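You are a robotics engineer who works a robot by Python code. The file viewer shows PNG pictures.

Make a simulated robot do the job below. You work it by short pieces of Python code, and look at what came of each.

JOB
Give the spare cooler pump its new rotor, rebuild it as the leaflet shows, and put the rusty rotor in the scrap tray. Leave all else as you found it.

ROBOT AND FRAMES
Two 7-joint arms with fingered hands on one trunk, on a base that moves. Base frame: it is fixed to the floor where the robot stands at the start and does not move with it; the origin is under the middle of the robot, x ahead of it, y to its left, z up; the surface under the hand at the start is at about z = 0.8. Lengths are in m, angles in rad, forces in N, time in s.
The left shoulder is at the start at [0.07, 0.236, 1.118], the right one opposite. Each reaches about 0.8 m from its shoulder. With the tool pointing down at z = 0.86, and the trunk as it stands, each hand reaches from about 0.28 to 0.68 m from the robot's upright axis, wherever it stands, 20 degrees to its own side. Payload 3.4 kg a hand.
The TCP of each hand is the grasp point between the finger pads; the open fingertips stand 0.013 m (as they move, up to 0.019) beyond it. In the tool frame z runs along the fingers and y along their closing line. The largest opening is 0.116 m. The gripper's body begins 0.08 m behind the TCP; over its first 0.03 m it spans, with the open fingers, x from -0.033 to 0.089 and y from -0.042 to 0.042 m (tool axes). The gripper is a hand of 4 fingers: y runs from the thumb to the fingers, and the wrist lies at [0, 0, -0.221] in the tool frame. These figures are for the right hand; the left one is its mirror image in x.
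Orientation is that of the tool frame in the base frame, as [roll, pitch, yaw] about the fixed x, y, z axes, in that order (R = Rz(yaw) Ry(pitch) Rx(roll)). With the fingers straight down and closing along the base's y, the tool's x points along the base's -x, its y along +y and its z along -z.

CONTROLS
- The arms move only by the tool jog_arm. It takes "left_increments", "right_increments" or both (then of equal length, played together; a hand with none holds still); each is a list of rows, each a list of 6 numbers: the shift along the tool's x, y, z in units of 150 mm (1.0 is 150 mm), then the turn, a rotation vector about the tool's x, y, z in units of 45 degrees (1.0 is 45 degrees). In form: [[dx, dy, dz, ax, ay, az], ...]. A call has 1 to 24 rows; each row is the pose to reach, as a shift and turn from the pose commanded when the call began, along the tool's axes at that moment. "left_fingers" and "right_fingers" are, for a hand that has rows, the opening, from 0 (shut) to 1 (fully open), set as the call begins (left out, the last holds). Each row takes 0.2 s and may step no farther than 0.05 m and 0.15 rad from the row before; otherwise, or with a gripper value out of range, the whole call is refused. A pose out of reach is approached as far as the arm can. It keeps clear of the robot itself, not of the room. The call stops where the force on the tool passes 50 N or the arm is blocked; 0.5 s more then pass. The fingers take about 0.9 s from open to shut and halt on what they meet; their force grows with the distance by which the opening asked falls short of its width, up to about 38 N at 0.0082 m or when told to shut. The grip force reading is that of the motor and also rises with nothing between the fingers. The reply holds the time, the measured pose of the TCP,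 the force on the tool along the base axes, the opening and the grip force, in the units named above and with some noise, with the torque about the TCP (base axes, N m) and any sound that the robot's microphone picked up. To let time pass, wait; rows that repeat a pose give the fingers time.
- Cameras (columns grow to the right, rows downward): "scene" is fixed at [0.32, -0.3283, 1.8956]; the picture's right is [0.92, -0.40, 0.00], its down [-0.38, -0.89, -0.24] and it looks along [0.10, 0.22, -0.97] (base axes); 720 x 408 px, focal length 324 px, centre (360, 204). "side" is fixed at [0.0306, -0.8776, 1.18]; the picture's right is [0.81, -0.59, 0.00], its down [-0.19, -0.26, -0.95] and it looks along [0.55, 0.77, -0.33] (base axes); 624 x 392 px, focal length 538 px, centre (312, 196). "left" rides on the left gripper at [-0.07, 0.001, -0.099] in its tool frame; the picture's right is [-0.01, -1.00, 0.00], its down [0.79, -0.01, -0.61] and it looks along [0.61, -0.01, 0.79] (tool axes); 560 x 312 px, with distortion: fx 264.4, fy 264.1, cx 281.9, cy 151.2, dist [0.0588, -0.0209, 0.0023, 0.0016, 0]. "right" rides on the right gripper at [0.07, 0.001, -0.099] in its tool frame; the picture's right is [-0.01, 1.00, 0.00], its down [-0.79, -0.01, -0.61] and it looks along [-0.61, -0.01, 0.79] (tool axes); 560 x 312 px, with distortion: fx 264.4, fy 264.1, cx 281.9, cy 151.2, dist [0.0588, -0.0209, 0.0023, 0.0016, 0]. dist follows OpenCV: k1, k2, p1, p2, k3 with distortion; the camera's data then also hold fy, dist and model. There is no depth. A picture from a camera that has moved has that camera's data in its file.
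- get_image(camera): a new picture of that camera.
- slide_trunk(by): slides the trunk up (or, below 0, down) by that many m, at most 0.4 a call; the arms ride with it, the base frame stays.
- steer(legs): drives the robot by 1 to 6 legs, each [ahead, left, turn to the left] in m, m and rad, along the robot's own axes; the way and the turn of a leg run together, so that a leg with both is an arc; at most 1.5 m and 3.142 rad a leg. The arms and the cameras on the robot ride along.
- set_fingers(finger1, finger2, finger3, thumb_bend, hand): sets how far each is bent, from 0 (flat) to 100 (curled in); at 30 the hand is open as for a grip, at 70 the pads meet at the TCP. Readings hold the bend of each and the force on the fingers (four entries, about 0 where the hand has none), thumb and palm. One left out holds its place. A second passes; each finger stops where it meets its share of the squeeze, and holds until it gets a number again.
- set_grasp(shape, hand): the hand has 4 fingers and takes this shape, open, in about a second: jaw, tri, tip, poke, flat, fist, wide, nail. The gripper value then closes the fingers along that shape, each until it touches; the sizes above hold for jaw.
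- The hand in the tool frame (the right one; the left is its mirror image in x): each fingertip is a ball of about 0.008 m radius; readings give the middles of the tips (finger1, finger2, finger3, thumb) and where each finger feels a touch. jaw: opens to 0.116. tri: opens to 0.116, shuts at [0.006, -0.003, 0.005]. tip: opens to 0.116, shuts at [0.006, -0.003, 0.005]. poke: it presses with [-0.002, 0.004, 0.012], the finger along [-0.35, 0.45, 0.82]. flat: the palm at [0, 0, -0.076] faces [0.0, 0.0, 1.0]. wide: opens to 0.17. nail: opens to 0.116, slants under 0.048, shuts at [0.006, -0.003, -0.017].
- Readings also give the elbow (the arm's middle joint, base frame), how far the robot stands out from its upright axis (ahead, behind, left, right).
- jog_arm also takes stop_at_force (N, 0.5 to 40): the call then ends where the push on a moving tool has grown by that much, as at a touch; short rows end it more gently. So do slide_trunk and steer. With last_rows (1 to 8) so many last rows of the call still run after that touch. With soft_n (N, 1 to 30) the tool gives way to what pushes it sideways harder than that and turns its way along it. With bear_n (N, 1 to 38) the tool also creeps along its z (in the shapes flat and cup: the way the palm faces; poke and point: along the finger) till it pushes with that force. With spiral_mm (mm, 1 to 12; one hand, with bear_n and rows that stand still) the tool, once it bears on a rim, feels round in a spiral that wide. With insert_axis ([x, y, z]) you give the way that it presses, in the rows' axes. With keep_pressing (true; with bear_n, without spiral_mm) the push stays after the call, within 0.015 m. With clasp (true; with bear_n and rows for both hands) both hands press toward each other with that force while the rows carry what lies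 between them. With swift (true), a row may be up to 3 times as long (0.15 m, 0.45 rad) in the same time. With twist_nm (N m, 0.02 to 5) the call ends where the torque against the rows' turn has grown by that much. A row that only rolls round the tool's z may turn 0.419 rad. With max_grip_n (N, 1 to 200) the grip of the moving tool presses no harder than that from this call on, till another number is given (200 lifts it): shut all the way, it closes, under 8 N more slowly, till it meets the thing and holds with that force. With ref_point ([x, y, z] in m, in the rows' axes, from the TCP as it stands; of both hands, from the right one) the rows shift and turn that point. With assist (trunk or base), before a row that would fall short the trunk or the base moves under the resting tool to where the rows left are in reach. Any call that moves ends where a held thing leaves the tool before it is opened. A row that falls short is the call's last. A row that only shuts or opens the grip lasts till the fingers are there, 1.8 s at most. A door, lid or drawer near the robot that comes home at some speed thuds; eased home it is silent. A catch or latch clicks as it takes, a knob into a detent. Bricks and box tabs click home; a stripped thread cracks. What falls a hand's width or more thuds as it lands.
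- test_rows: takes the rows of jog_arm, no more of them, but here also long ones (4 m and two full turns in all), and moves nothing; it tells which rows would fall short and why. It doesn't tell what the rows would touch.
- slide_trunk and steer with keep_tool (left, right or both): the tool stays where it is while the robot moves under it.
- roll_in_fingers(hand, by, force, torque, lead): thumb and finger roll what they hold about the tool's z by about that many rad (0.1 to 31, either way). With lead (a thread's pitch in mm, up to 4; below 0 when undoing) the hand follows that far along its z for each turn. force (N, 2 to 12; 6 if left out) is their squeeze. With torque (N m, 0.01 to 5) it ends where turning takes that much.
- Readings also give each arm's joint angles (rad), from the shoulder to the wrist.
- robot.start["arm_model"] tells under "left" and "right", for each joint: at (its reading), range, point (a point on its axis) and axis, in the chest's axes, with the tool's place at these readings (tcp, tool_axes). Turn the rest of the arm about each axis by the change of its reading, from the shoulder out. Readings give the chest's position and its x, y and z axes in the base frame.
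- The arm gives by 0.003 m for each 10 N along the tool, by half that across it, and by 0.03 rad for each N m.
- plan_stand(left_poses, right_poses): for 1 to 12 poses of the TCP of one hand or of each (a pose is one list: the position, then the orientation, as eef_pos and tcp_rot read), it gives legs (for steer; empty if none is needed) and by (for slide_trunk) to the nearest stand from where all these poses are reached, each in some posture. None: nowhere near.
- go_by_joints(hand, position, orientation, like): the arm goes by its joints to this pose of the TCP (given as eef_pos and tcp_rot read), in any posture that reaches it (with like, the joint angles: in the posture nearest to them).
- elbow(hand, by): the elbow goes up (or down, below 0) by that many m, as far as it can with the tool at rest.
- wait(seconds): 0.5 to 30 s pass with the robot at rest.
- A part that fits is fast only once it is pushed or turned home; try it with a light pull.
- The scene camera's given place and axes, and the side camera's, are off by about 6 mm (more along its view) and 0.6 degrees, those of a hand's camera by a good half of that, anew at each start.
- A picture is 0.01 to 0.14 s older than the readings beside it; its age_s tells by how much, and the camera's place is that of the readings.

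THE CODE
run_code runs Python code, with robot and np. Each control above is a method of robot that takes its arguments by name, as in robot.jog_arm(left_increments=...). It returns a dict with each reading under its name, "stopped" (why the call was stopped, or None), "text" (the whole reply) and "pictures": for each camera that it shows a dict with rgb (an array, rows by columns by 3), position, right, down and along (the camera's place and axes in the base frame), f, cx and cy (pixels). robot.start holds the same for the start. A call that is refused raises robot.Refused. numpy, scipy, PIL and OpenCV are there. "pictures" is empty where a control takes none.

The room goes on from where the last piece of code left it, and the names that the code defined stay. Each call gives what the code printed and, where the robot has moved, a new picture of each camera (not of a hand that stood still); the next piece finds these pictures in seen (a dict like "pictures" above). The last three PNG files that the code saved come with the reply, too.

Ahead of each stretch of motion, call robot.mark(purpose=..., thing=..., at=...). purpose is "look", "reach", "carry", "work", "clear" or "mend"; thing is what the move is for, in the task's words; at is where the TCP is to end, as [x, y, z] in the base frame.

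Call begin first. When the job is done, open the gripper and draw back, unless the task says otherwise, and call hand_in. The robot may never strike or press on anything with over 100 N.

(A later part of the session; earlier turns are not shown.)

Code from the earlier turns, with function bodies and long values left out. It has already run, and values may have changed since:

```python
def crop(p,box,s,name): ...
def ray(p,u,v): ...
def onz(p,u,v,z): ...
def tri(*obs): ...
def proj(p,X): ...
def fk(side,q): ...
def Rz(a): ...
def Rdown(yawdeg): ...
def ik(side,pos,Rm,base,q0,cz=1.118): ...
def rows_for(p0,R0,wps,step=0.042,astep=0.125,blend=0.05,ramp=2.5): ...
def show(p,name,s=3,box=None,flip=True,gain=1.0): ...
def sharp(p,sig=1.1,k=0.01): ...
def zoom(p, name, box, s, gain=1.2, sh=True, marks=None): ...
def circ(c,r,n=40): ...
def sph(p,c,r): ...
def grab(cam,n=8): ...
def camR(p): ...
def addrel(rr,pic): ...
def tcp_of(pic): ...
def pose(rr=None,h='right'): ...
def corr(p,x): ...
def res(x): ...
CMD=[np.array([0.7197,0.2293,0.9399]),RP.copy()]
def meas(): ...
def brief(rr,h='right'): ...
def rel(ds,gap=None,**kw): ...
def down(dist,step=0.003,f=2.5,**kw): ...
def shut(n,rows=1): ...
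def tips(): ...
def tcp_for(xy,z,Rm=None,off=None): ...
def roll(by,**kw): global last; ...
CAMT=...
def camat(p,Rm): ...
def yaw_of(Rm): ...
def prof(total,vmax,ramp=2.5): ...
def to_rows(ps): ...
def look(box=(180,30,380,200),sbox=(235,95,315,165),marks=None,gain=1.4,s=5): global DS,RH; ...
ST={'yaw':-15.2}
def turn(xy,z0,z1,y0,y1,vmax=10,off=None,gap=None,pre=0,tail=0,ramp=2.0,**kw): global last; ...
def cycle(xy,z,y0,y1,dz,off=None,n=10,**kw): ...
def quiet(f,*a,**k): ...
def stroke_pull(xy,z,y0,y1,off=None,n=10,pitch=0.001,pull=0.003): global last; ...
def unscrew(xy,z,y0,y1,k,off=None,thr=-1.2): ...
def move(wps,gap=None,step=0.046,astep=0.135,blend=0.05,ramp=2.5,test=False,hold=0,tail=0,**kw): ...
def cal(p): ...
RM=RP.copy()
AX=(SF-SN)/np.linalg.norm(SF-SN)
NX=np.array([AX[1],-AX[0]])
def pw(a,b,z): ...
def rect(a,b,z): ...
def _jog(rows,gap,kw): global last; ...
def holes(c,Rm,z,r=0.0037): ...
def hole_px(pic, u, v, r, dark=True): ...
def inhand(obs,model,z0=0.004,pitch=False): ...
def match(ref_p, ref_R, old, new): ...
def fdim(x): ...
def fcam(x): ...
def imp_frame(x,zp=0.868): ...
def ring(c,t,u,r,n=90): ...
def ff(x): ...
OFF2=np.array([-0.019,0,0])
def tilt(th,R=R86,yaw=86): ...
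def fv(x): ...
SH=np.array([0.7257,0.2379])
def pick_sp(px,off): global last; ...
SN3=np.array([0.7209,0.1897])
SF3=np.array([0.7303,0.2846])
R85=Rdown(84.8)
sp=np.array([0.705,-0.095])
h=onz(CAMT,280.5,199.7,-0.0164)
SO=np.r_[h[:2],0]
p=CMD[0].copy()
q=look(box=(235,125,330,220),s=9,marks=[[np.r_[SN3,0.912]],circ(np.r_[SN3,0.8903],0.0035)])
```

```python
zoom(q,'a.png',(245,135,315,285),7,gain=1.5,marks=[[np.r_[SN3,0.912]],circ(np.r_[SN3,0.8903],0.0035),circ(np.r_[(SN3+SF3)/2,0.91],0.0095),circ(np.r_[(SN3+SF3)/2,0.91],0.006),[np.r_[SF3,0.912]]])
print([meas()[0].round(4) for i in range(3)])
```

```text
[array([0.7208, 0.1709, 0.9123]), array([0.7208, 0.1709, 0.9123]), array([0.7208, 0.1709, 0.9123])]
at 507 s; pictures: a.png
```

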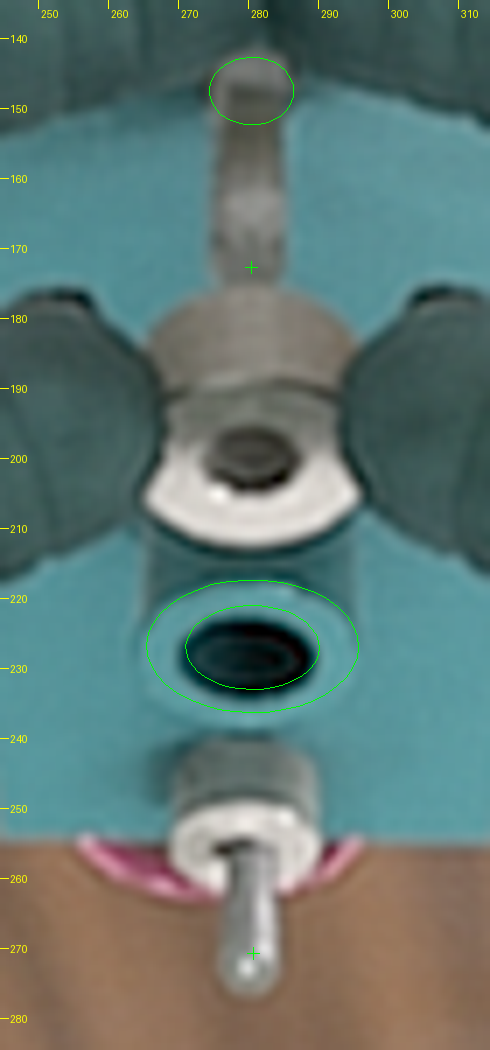

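```python
s=np.r_[-AX*0.0010+NX*0.0002,0]
rel([s+[0,0,-0.003],s+[0,0,-0.005]]+[s+[0,0,-0.005-0.002*(i+1)] for i in range(4)]+[s+[0,0,-0.013-0.004*(i+1)] for i in range(4)]+[s+[0,0,-0.029-0.002*(i+1)] for i in range(3)],stop_at_force=2.0)
q=look(box=(235,150,330,245),s=9);print(tips())
```

```text
t 510.1 | p [0.7206 0.1691 0.8822] cmd [0.7192 0.1671 0.8827] yaw 85.1 tilt [ 0.14 -0.35] F [0.2, -0.8, -0.4] T [0.0, -0.04, 0.0] gap 0.0016 grip 4.9 ff [0.1, 4.3, 3.7, 0.0, 0.0, 0.0]
   > right_touch: [-, [-0.0211, 0.0071, -0.0187], [-0.0214, -0.0065, -0.0179], -]
   > stopped in row 12 (right hand): the force on the tool changed by as much as was asked; the commanded pose now lies on the row's line, as far along as the tool got
[[ 0.0191  0.0065 -0.0183]
 [-0.0193  0.0129 -0.0178]
 [-0.0186 -0.0135 -0.0185]
 [ 0.0186 -0.0049 -0.0185]]
at 510 s; pictures: scene, right, side, a.png, b.png
```

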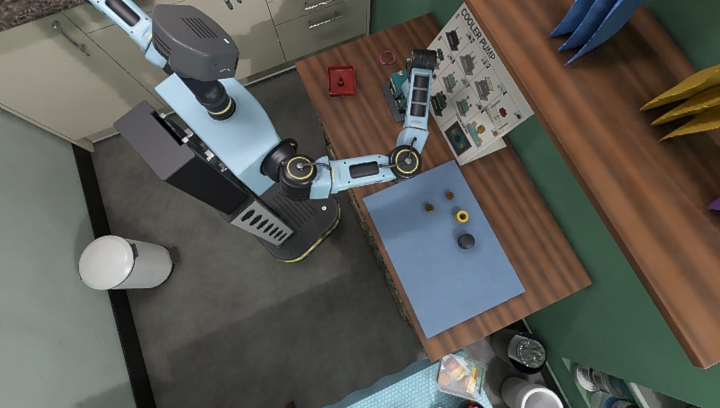

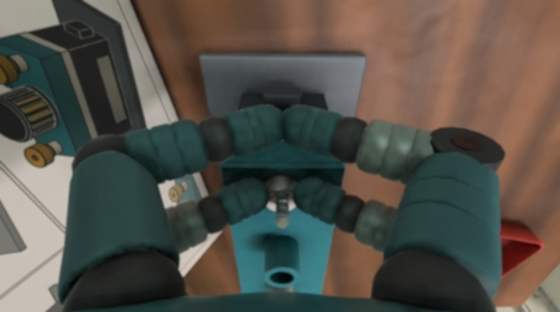

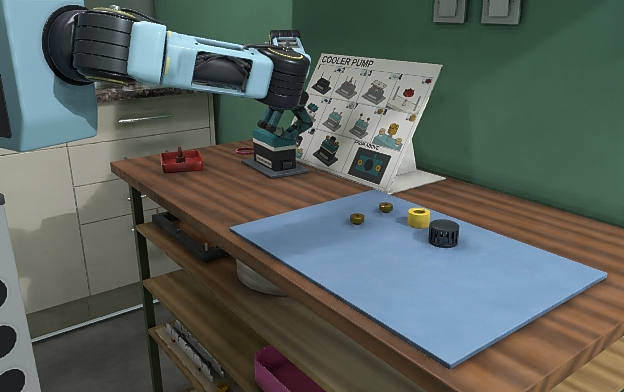

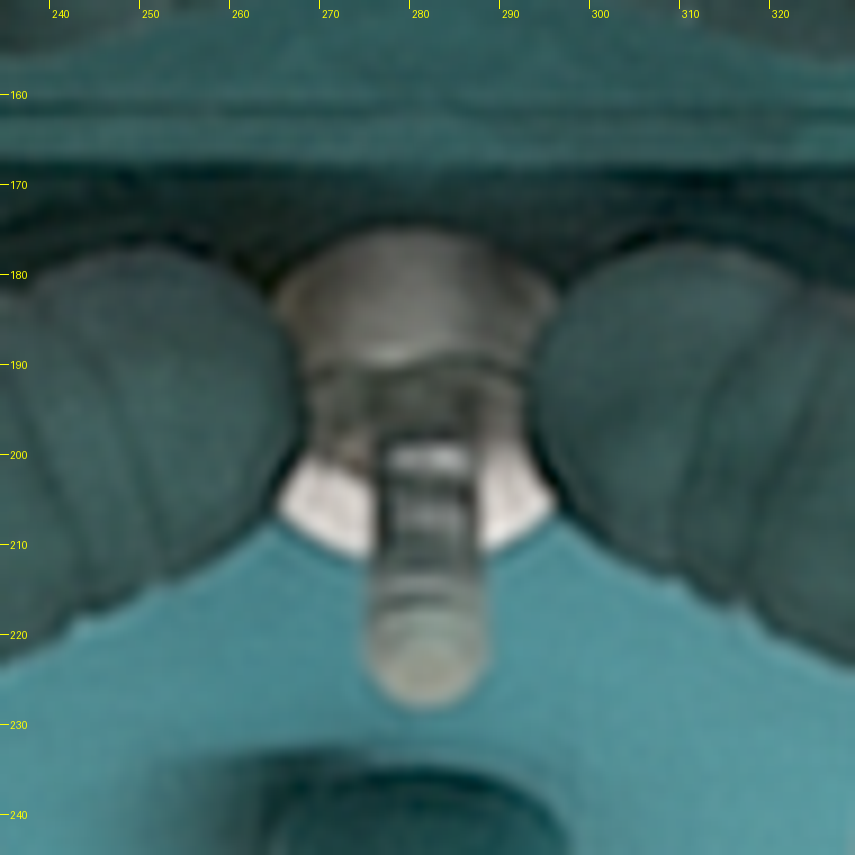

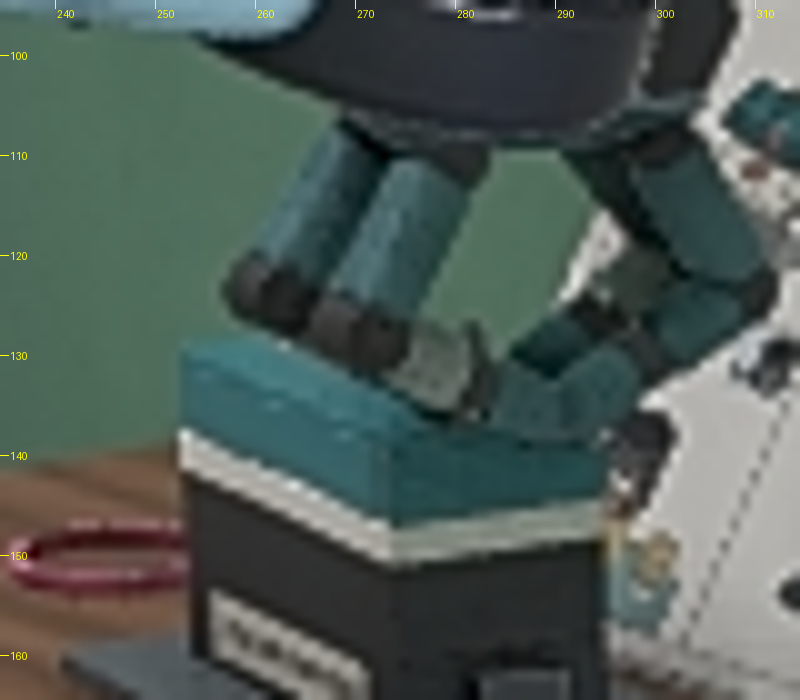

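```python
print('near stud',onz(q,281.7,223.5,0.912))
robot.mark(purpose='clear',thing='white spacer',at=(CMD[0]+[0,0,0.06]).round(4).tolist())
rel([(0,0,0.001),(0,0,0.002),(0,0,0.012),(0,0,0.035),(0,0,0.062)],gap=0.028)
SA=grab('right',4);qa=camat(*CMD);qa['rgb']=SA['rgb']
nf=np.array([0.635,-0.185])
robot.mark(purpose='reach',thing='brass thumb nut',at=tcp_for(nf,0.8225,RM).round(4).tolist())
last=robot.set_grasp(shape='jaw',hand='right');brief(last)
move([(np.array([0.69,0.04,0.945]),RM),(tcp_for(nf,0.90,RM),RM),(tcp_for(nf,0.845,RM),RM)],gap=0.040,step=0.055,swift=True)
q=look(box=(230,25,335,130),s=8,marks=[circ(np.r_[nf,0.822],0.013),[np.r_[nf,0.822]]])
zoom(qa,'c.png',(235,95,330,250),6,marks=[[np.r_[SN3,0.912]],[np.r_[SF3,0.912]],[np.r_[SH,0.91]]])
```

```text
near stud [0.7205 0.1891 0.912 ]
t 512.3 | p [0.7207 0.1687 0.945 ] cmd [0.7192 0.1671 0.9447] yaw 85.1 tilt [ 0.18 -0.36] F [-0.6, 0.6, -0.1] T [0.0, -0.01, 0.01] gap 0.0282 grip 0.1 ff [0.1, 0.0, 0.0, 0.0, 0.0, 0.0]
t 513.2 | p [0.7207 0.1685 0.9449] cmd [0.7192 0.1671 0.9447] yaw 85.1 tilt [ 0.17 -0.36] F [-0.4, 0.0, -1.0] T [0.0, 0.02, 0.02] gap 0.1149 grip 0.0 ff [0.0, 0.1, 0.1, 0.0, 0.1, 0.0]
t 516.3 | p [ 0.6375 -0.1657  0.8471] cmd [ 0.6356 -0.166   0.845 ] yaw 88.3 tilt [ 0.2  -0.35] F [-1.2, 0.4, 0.5] T [-0.04, 0.03, -0.02] gap 0.0396 grip 0.1 ff [0.0, 0.0, 0.0, 0.1, 0.0, 0.0]
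at 516 s; pictures: scene, right, side, a.png, b.png, c.png
```

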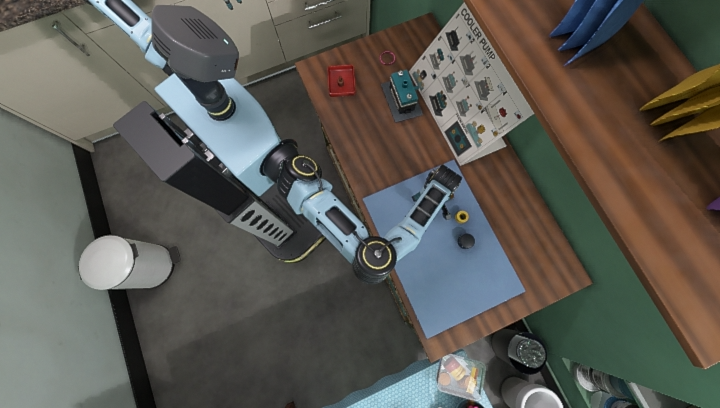

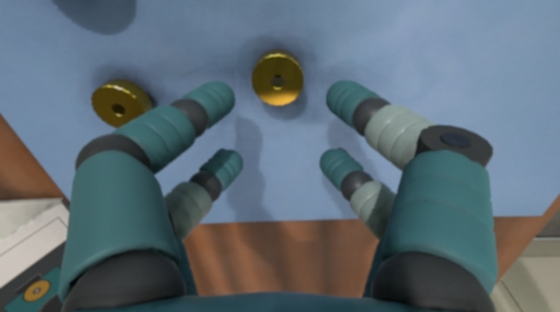

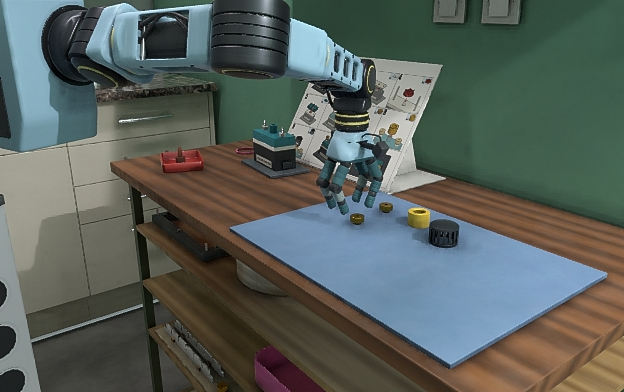

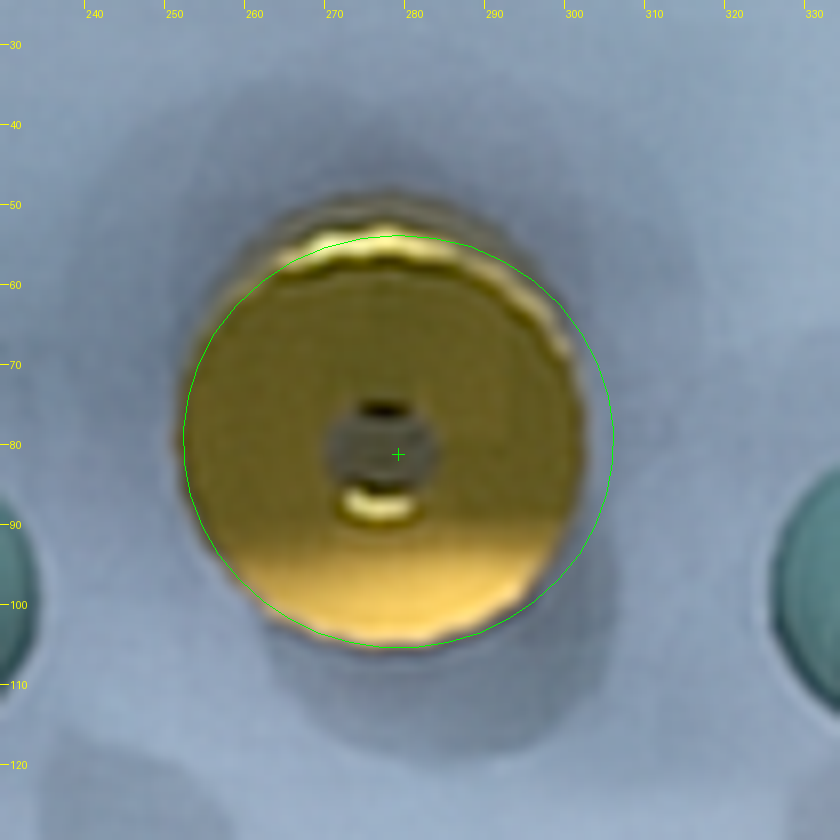

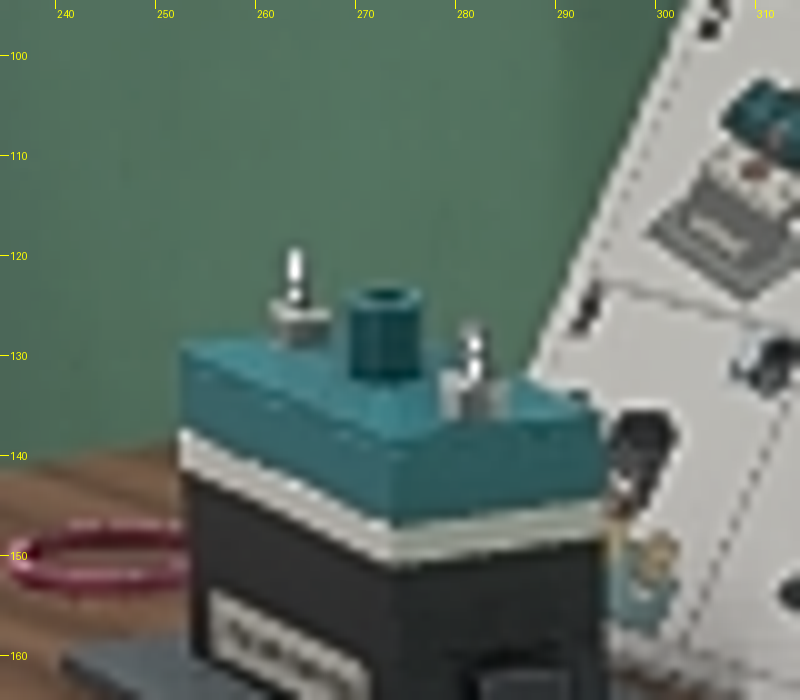

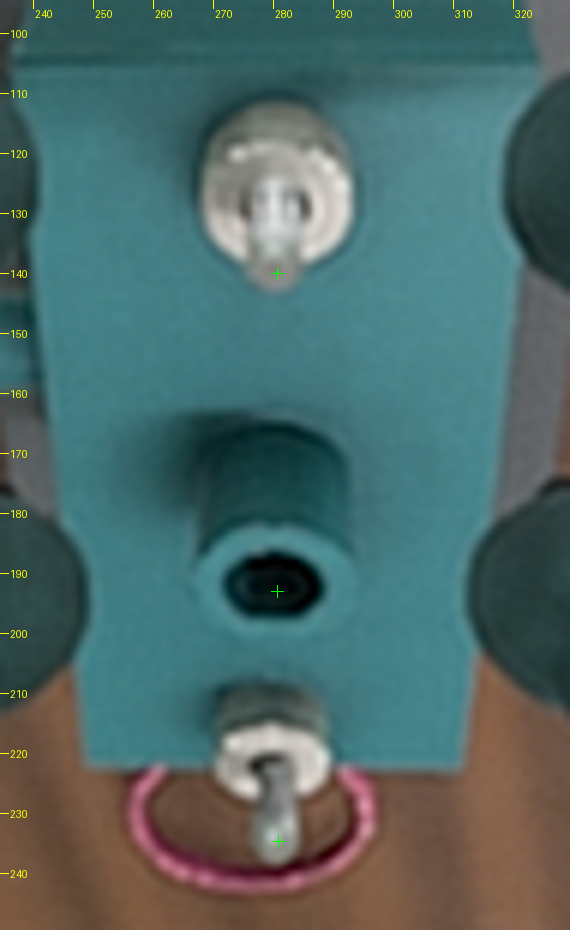

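```python
c=onz(q,277.2,81.3,0.8205)[:2];print(c)
move([(tcp_for(c,0.829,RM),RM)],step=0.02)
down(0.0065,0.0022,2.0)
shut(10)
q=look(box=(230,55,335,150),s=8);print(tips())
```

```text
[ 0.6361 -0.1844]
t 517.3 | p [ 0.64   -0.1663  0.8304] cmd [ 0.6367 -0.1655  0.829 ] yaw 88.2 tilt [ 0.22 -0.34] F [0.3, 1.4, 0.2] T [0.0, -0.02, -0.01] gap 0.0396 grip 0.0 ff [0.0, 0.0, 0.0, 0.0, 0.0, 0.0]
t 518.3 | p [ 0.6394 -0.1645  0.823 ] cmd [ 0.6367 -0.1655  0.8225] yaw 88.3 tilt [ 0.2  -0.35] F [-0.5, 0.0, -0.1] T [0.01, 0.03, 0.0] gap 0.0396 grip 0.0 ff [0.0, 0.0, 0.0, 0.0, 0.0, 0.0]
t 519.7 | p [ 0.6394 -0.1644  0.8231] cmd [ 0.6367 -0.1655  0.8225] yaw 88.3 tilt [ 0.2  -0.36] F [0.5, 0.3, 0.5] T [0.0, -0.02, 0.03] gap 0.016 grip 0.1 ff [0.6, 0.1, 0.0, 0.1, 0.6, 0.1]
   > right_mean force: [0.17, -0.13, -0.12]
   > right_touch: [[0.0182, 0.0123, 0.0044], -, -, [0.0191, -0.012, 0.0056]]
[[ 0.019   0.0197  0.0056]
 [-0.0184  0.0102  0.0048]
 [-0.0195 -0.0115  0.0043]
 [ 0.0185 -0.0203  0.0053]]
at 520 s; pictures: scene, right, side, a.png, b.png
```

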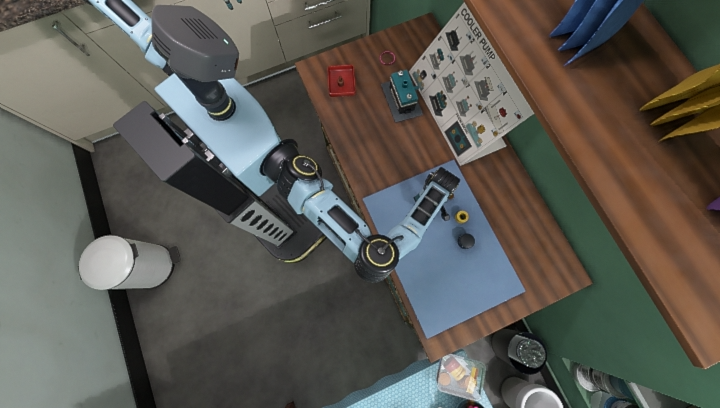

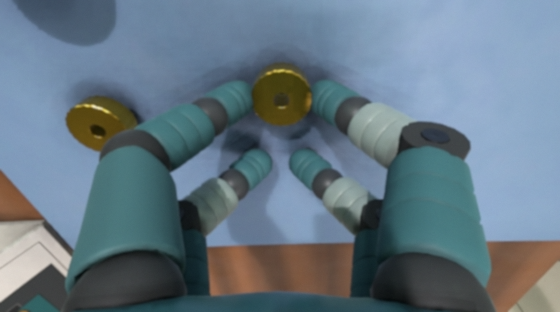

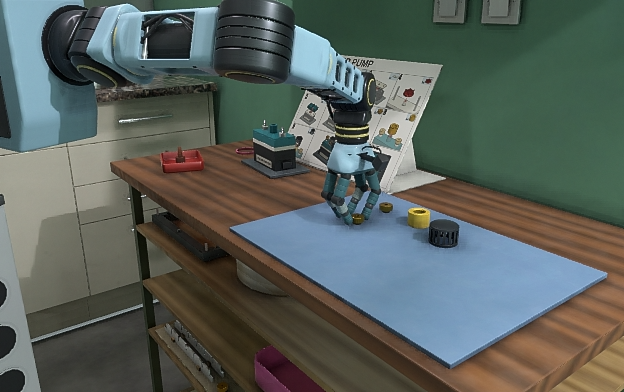

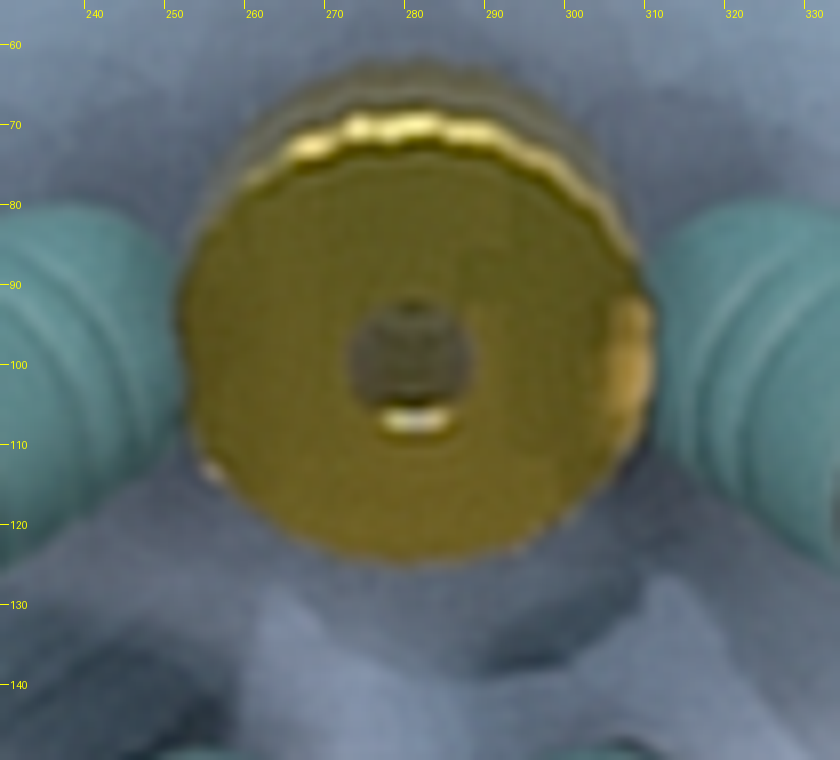

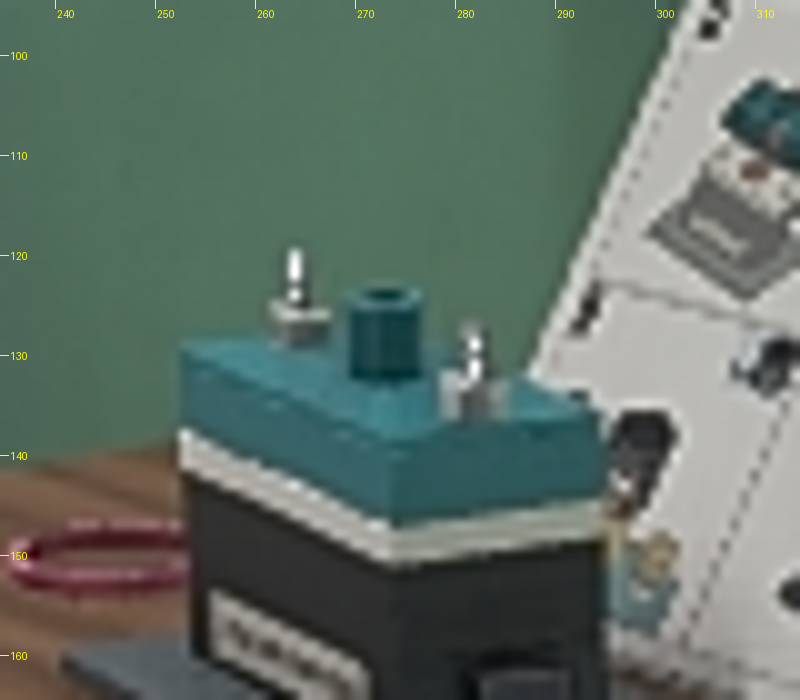

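```python
h=onz(CAMT,281,99.7,0.0015);print(h);NO=np.r_[h[:2],0]
SF4=np.array([0.7301,0.2856])
robot.mark(purpose='carry',thing='brass thumb nut',at=tcp_for(SF4,0.917,R85,NO).round(4).tolist())
p=CMD[0].copy()
rel([(0,0,0),(0,0,0.002),(0,0,0.012)])
assert last['right_finger forces'][0]>4
move([(p+[0,0,0.08],RM),(np.array([0.70,0.09,0.96]),R85),(tcp_for(SF4,0.958,R85,NO),R85,0.015),(tcp_for(SF4,0.937,R85,NO),R85)])
q=look(box=(225,0,340,135),s=7,marks=[[np.r_[SF4,0.912]],circ(np.r_[SF4,0.899],0.008),circ(np.r_[SF4,0.8903],0.008),circ(np.r_[0.7254,0.2372,0.910],0.0095)]);print(tips())
```

```text
[0.02   0.0008 0.0015]
t 520.8 | p [ 0.6396 -0.1646  0.8365] cmd [ 0.6367 -0.1655  0.8345] yaw 88.3 tilt [ 0.26 -0.3 ] F [-0.3, -0.7, 0.5] T [0.0, -0.01, 0.0] gap 0.0123 grip 10.6 ff [9.4, 0.0, 0.0, 0.0, 9.3, 0.0]
   > right_touch: [[0.0184, 0.0128, 0.0051], -, -, [0.0192, -0.0115, 0.0044]]
t 524.9 | p [0.7332 0.3068 0.9347] cmd [0.7327 0.3054 0.937 ] yaw 84.8 tilt [ 0.23 -0.37] F [-0.6, -0.6, -0.8] T [0.02, -0.01, -0.01] gap 0.0123 grip 9.6 ff [9.1, 0.0, 0.1, 0.0, 9.0, 0.0]
   > right_touch: [[0.0178, 0.0117, 0.0041], -, -, [0.019, -0.0117, 0.0039]]
[[ 0.0191  0.0178  0.005 ]
 [-0.0189  0.0049  0.0039]
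 [-0.0191 -0.0057  0.004 ]
 [ 0.0196 -0.017   0.0042]]
at 525 s; pictures: scene, right, side, a.png, b.png
```

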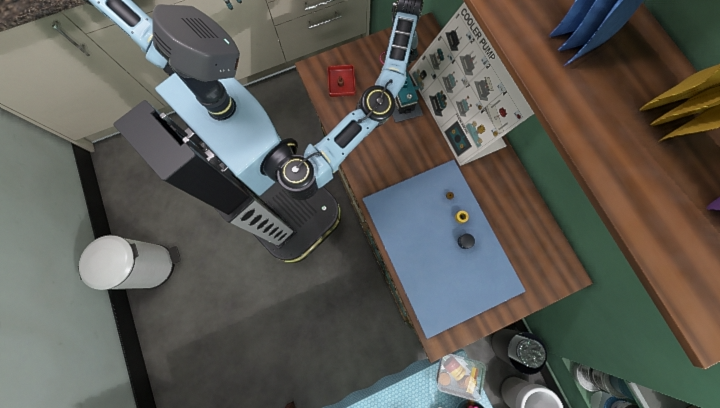

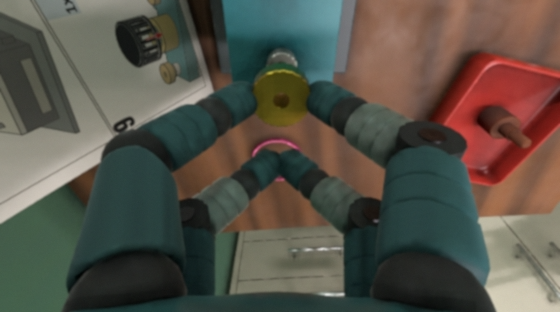

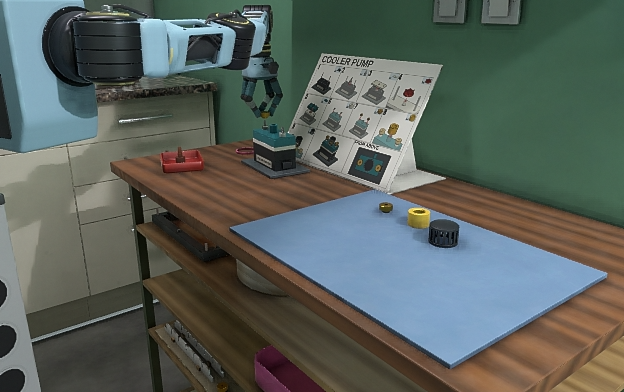

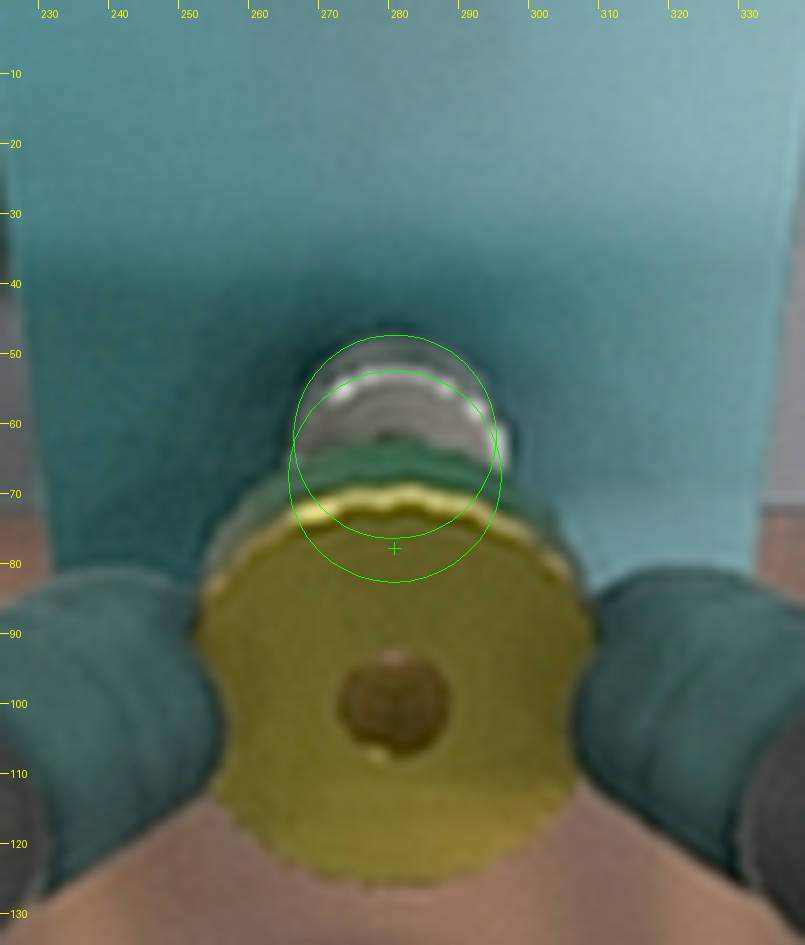

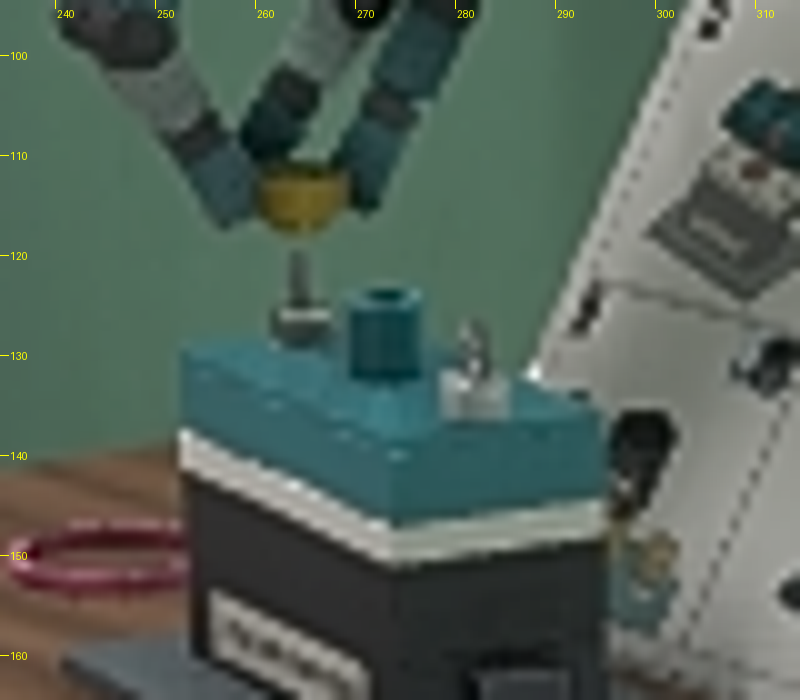

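```python
s=np.array([-0.0011,-0.0002,0])
rel([s+[0,0,-0.002],s+[0,0,-0.004]]+[s+[0,0,-0.004-0.002*(i+1)] for i in range(11)],stop_at_force=2.0)
q=look(box=(225,30,340,145),s=7,marks=[[np.r_[SF4,0.912]],circ(np.r_[SF4,0.899],0.008),circ(np.r_[SF4,0.8903],0.008)]);print(tips())
```

```text
t 527.5 | p [0.7334 0.3054 0.9177] cmd [0.7316 0.3052 0.9182] yaw 84.8 tilt [ 0.26 -0.38] F [1.5, 0.1, -1.0] T [-0.02, 0.0, 0.02] gap 0.0128 grip 10.5 ff [9.2, 0.1, 0.1, 0.0, 10.7, 0.0]
   > right_touch: [[0.0177, 0.0126, 0.0047], -, -, [0.0193, -0.0123, 0.0042]]
   > stopped in row 10 (right hand): the force on the tool changed by as much as was asked; the commanded pose now lies on the row's line, as far along as the tool got
[[ 0.0198  0.017   0.0042]
 [-0.0189  0.0049  0.0039]
 [-0.0191 -0.0057  0.004 ]
 [ 0.0196 -0.017   0.0042]]
at 527 s; pictures: scene, right, side, a.png, b.png
```

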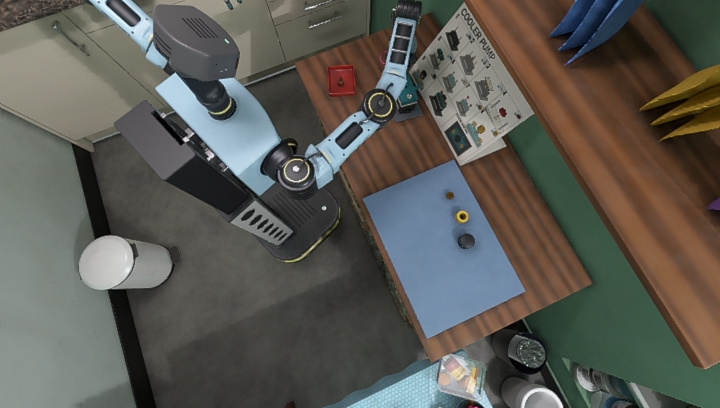

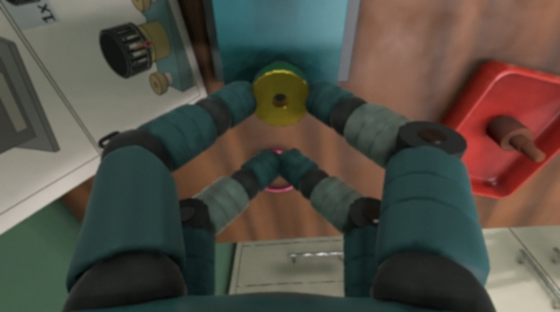

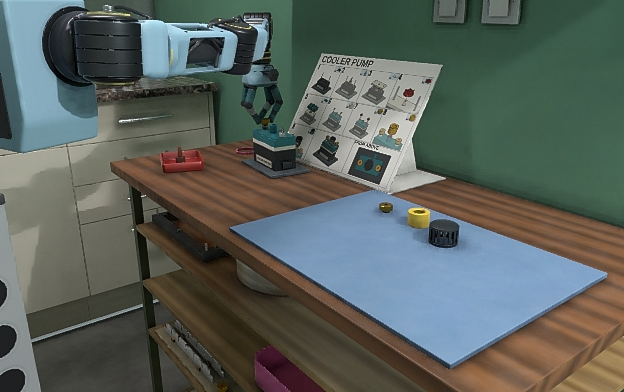

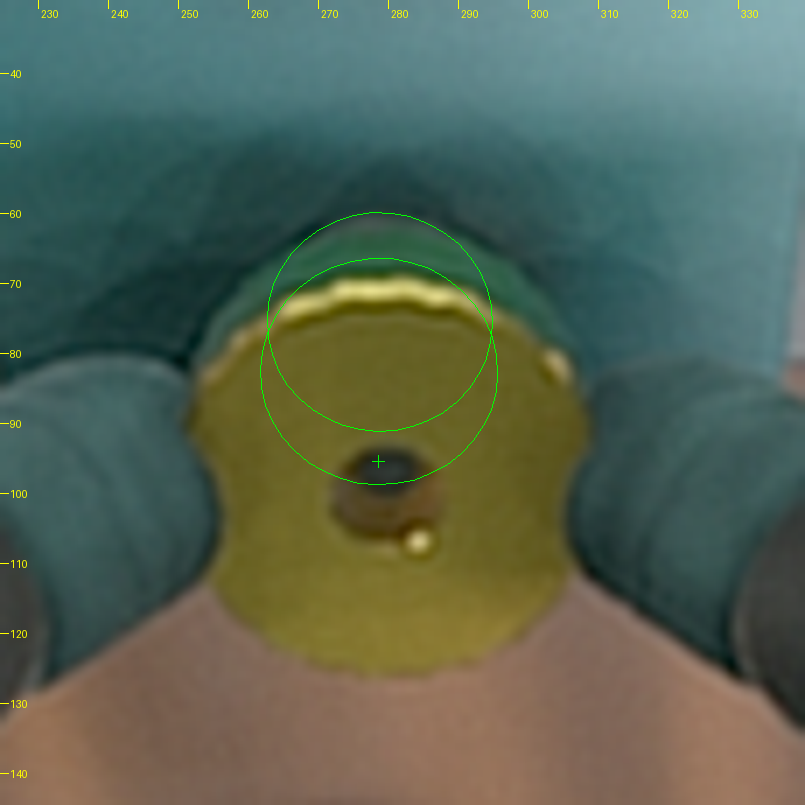

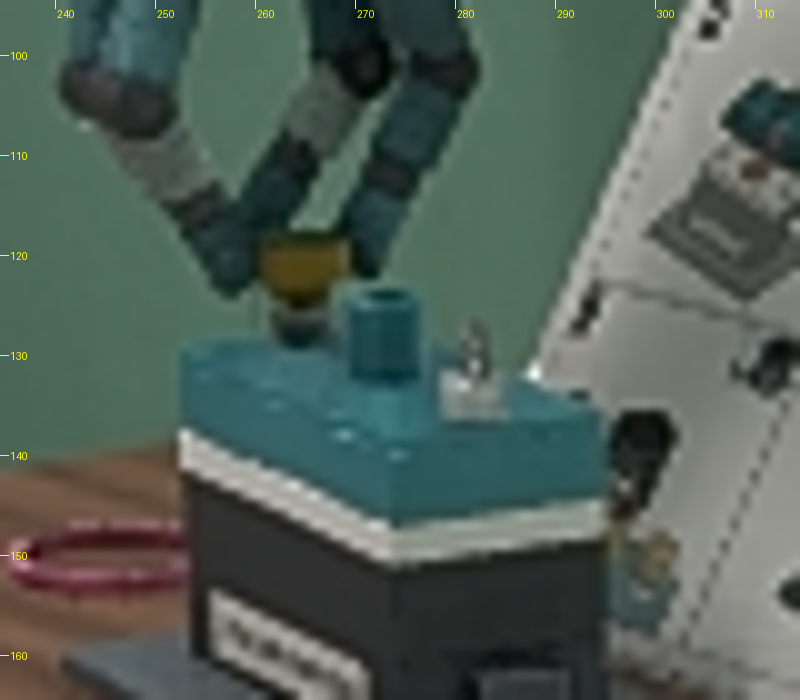

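```python
def tq(off):
    F=np.array(last['right_ft_force']);T=np.array(last['right_torque']);r=CMD[1]@off
    return (T-np.cross(r,F))[2]
NO2=np.array([0.0197,0.0003,0]);XF_=np.array([0.7300,0.2856])
robot.mark(purpose='work',thing='brass thumb nut',at=tcp_for(XF_,0.9165,Rdown(-15),NO2).round(4).tolist())
turn(XF_,0.9172,0.9168,84.8,-15,vmax=8.4,off=NO2,pre=1,tail=2,twist_nm=0.2)
print(tq(NO2))
q=look(box=(225,30,340,145),s=7);print(tips())
```

```text
t 530.7 | p [0.7488 0.2798 0.9177] cmd [0.749  0.2802 0.9168] yaw -14.8 tilt [-0.04 -0.56] F [-0.4, -0.1, 1.5] T [-0.01, 0.03, 0.01] gap 0.0128 grip 9.8 ff [9.7, 0.1, 0.1, 0.0, 10.8, 0.0]
   > right_mean force: [-0.58, -1.13, 0.49]
   > right_touch: [[0.0181, 0.0122, 0.004], -, -, [0.0192, -0.0118, 0.0039]]
0.00594948551900106
[[ 0.0198  0.017   0.0042]
 [-0.0189  0.0049  0.0039]
 [-0.0191 -0.0057  0.004 ]
 [ 0.0175 -0.0163  0.0044]]
at 531 s; pictures: scene, right, side, a.png, b.png
```

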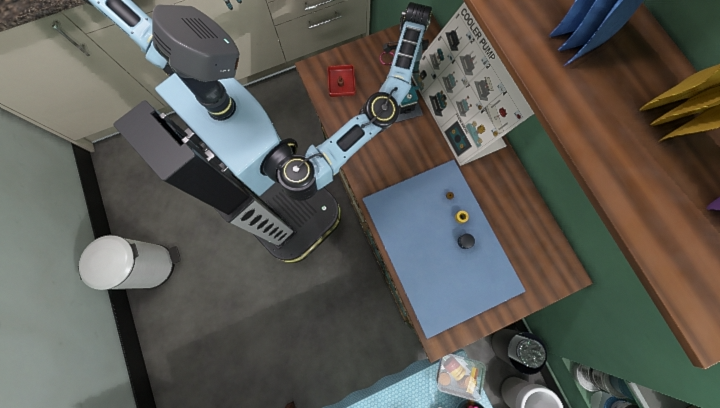

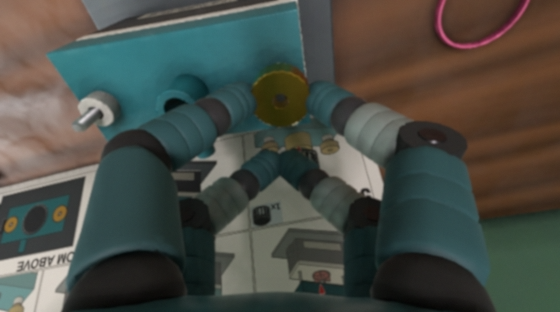

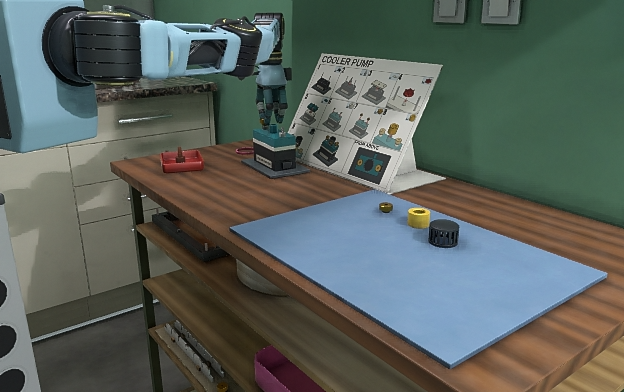

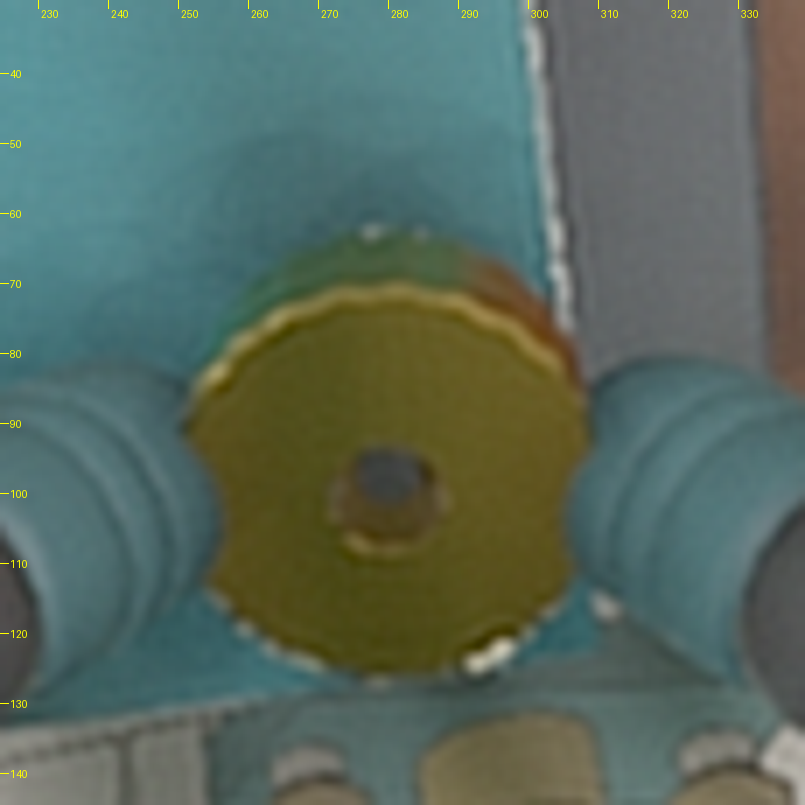

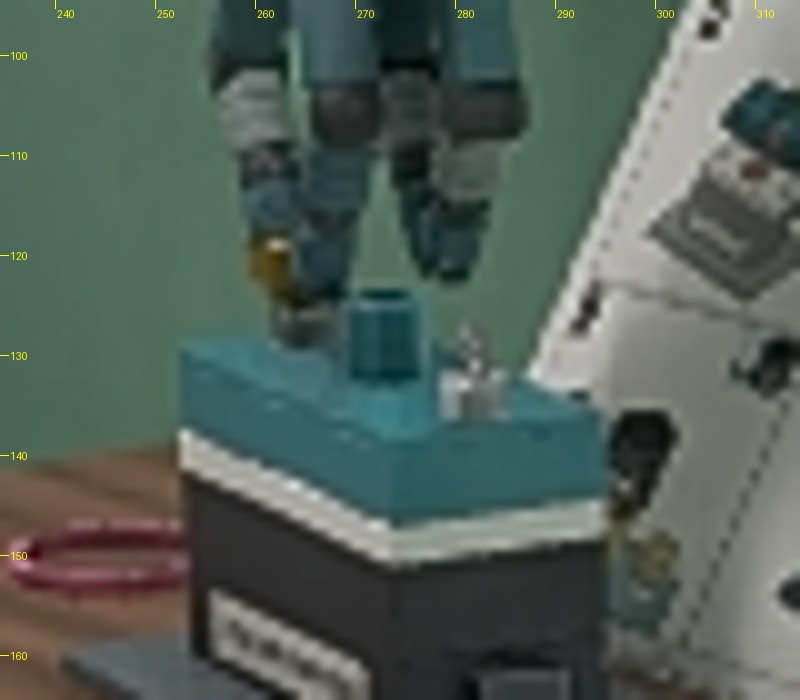

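```python
def tighten(xy,z,y0,y1,off,pull=0.0,n=10,tw=0.2,vmax=11.1):
    global last
    quiet(turn,xy,CMD[0][2],z,ST['yaw'],y0,vmax=21,off=off,gap=0.036,pre=1)
    if last['stopped']: print('STOP',last['stopped']);return None
    dz=0.001*(y1-y0)/360
    if pull:
        F,z2=stroke_pull(xy,z,y0,y1,off,n=n,pull=pull);return z2
    turn(xy,z,z+dz,y0,y1,vmax=vmax,off=off,gap=0,pre=1,tail=2,max_grip_n=n,twist_nm=tw)
    print('tq %.3f'%tq(off),'yaw',ST['yaw'])
    return None if last['stopped'] else z+dz
XF_=np.array([0.7299,0.2853]);NO2=np.array([0.0194,0.0002,0])
zn=tighten(XF_,0.9165,192,-15,NO2,pull=0.003)
q=look(box=(225,30,340,145),s=7);print(tips())
```

```text
t 540.5 z 0.9159 F [-0.28, -0.75, -2.87] [-0.6, -1.2, -3.2] meas [0.7496 0.2805 0.9187] ff [6.3, 0.1, 0.0, 0.0, 6.8, 0.1] []
[[ 0.0184  0.0183  0.0032]
 [-0.0191  0.0037  0.0041]
 [-0.0187 -0.0072  0.004 ]
 [ 0.0188 -0.0178  0.004 ]]
at 540 s; pictures: scene, side, a.png, b.png
```

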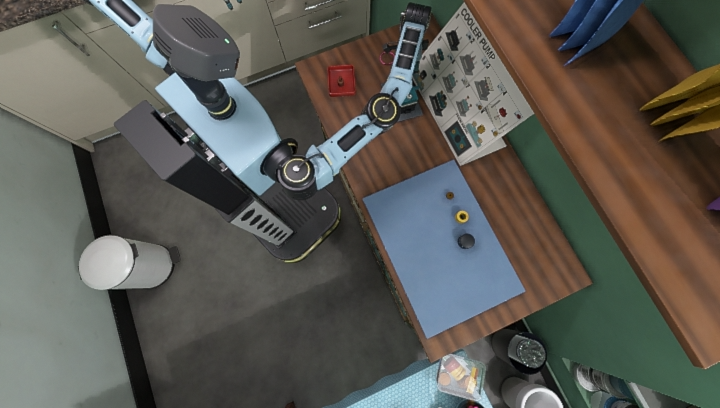

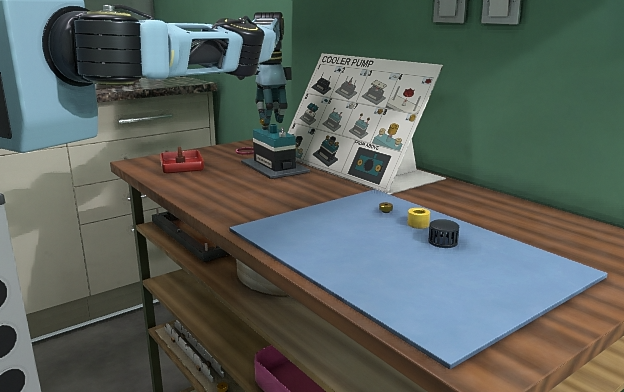

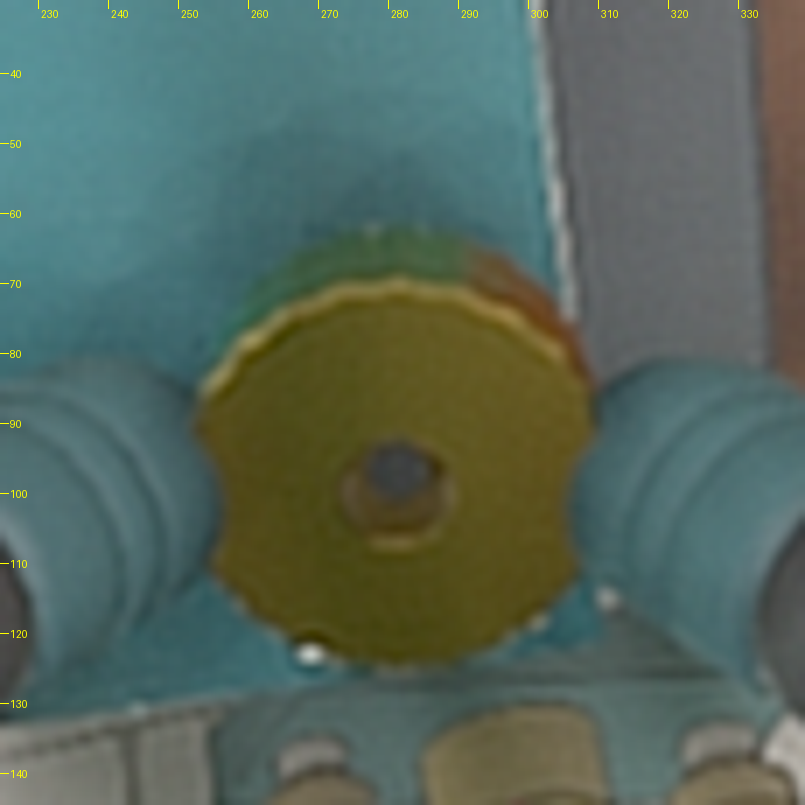

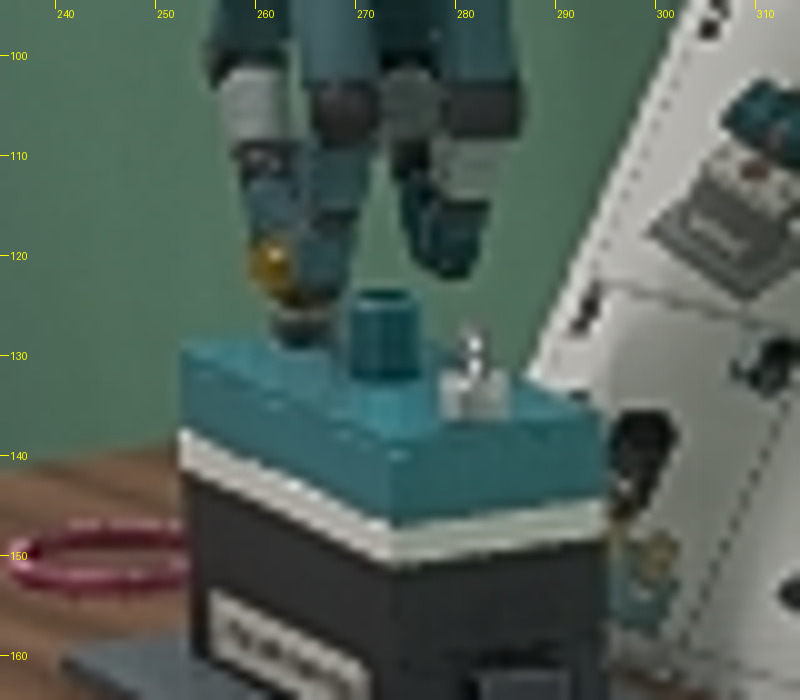

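```python
TOT=307
for i in range(4):
    z2=tighten(XF_,zn-0.0003 if i==0 else zn,192,-15,NO2,tw=0.14,vmax=10.8)
    TOT+=192-ST['yaw']
    if z2 is None: break
    zn=z2
print(TOT,zn)
q=look(box=(225,30,340,145),s=7);print(tips())
```

```text
t 550.5 | p [0.7506 0.2796 0.9162] cmd [0.7486 0.2801 0.9151] yaw -15.1 tilt [ 0.23 -0.64] F [1.6, -2.2, -0.6] T [-0.04, -0.01, 0.03] gap 0.0158 grip 10.1 ff [7.8, 0.1, 0.0, 0.0, 9.0, 0.0]
   > right_mean force: [2.39, -1.79, -0.1]
   > right_touch: [[0.0189, 0.0121, 0.004], -, -, [0.018, -0.0128, 0.0042]]
tq -0.003 yaw -15
t 560.4 | p [0.7497 0.2802 0.9157] cmd [0.7486 0.2801 0.9145] yaw -15.1 tilt [ 0.21 -0.52] F [2.1, -2.8, 0.0] T [-0.01, -0.02, 0.08] gap 0.0149 grip 10.4 ff [8.1, 0.0, 0.0, 0.0, 9.8, 0.1]
   > right_mean force: [1.76, -2.46, -0.05]
   > right_touch: [[0.0195, 0.0121, 0.0033], -, -, [0.0176, -0.0119, 0.0043]]
tq 0.039 yaw -15
t 569.6 | p [0.7523 0.2797 0.9155] cmd [0.7486 0.2801 0.9139] yaw -15.2 tilt [ 0.39 -0.64] F [5.7, -1.8, 0.2] T [0.03, -0.05, 0.07] gap 0.0137 grip 10.3 ff [8.8, 0.0, 0.0, 0.0, 9.6, 0.1]
   > right_mean force: [5.68, -1.42, -0.06]
   > right_touch: [[0.0201, 0.0132, 0.0036], -, -, [0.0212, -0.0134, 0.0043]]
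tq 0.066 yaw -15
t 580.0 | p [0.7511 0.2799 0.9151] cmd [0.7486 0.2801 0.9133] yaw -15.1 tilt [ 0.47 -0.71] F [4.0, -0.5, -0.4] T [-0.01, -0.02, 0.04] gap 0.0143 grip 10.1 ff [8.6, 0.0, 0.0, 0.0, 9.8, 0.1]
   > right_mean force: [4.44, -1.72, 0.02]
   > right_touch: [[0.0197, 0.013, 0.0037], -, -, [0.0203, -0.0127, 0.0043]]
tq 0.052 yaw -15
1135 0.913325
[[ 0.0189  0.0179  0.0042]
 [-0.0188  0.0063  0.0037]
 [-0.0189 -0.0056  0.0041]
 [ 0.0178 -0.0188  0.0043]]
at 580 s; pictures: scene, right, side, a.png, b.png
```

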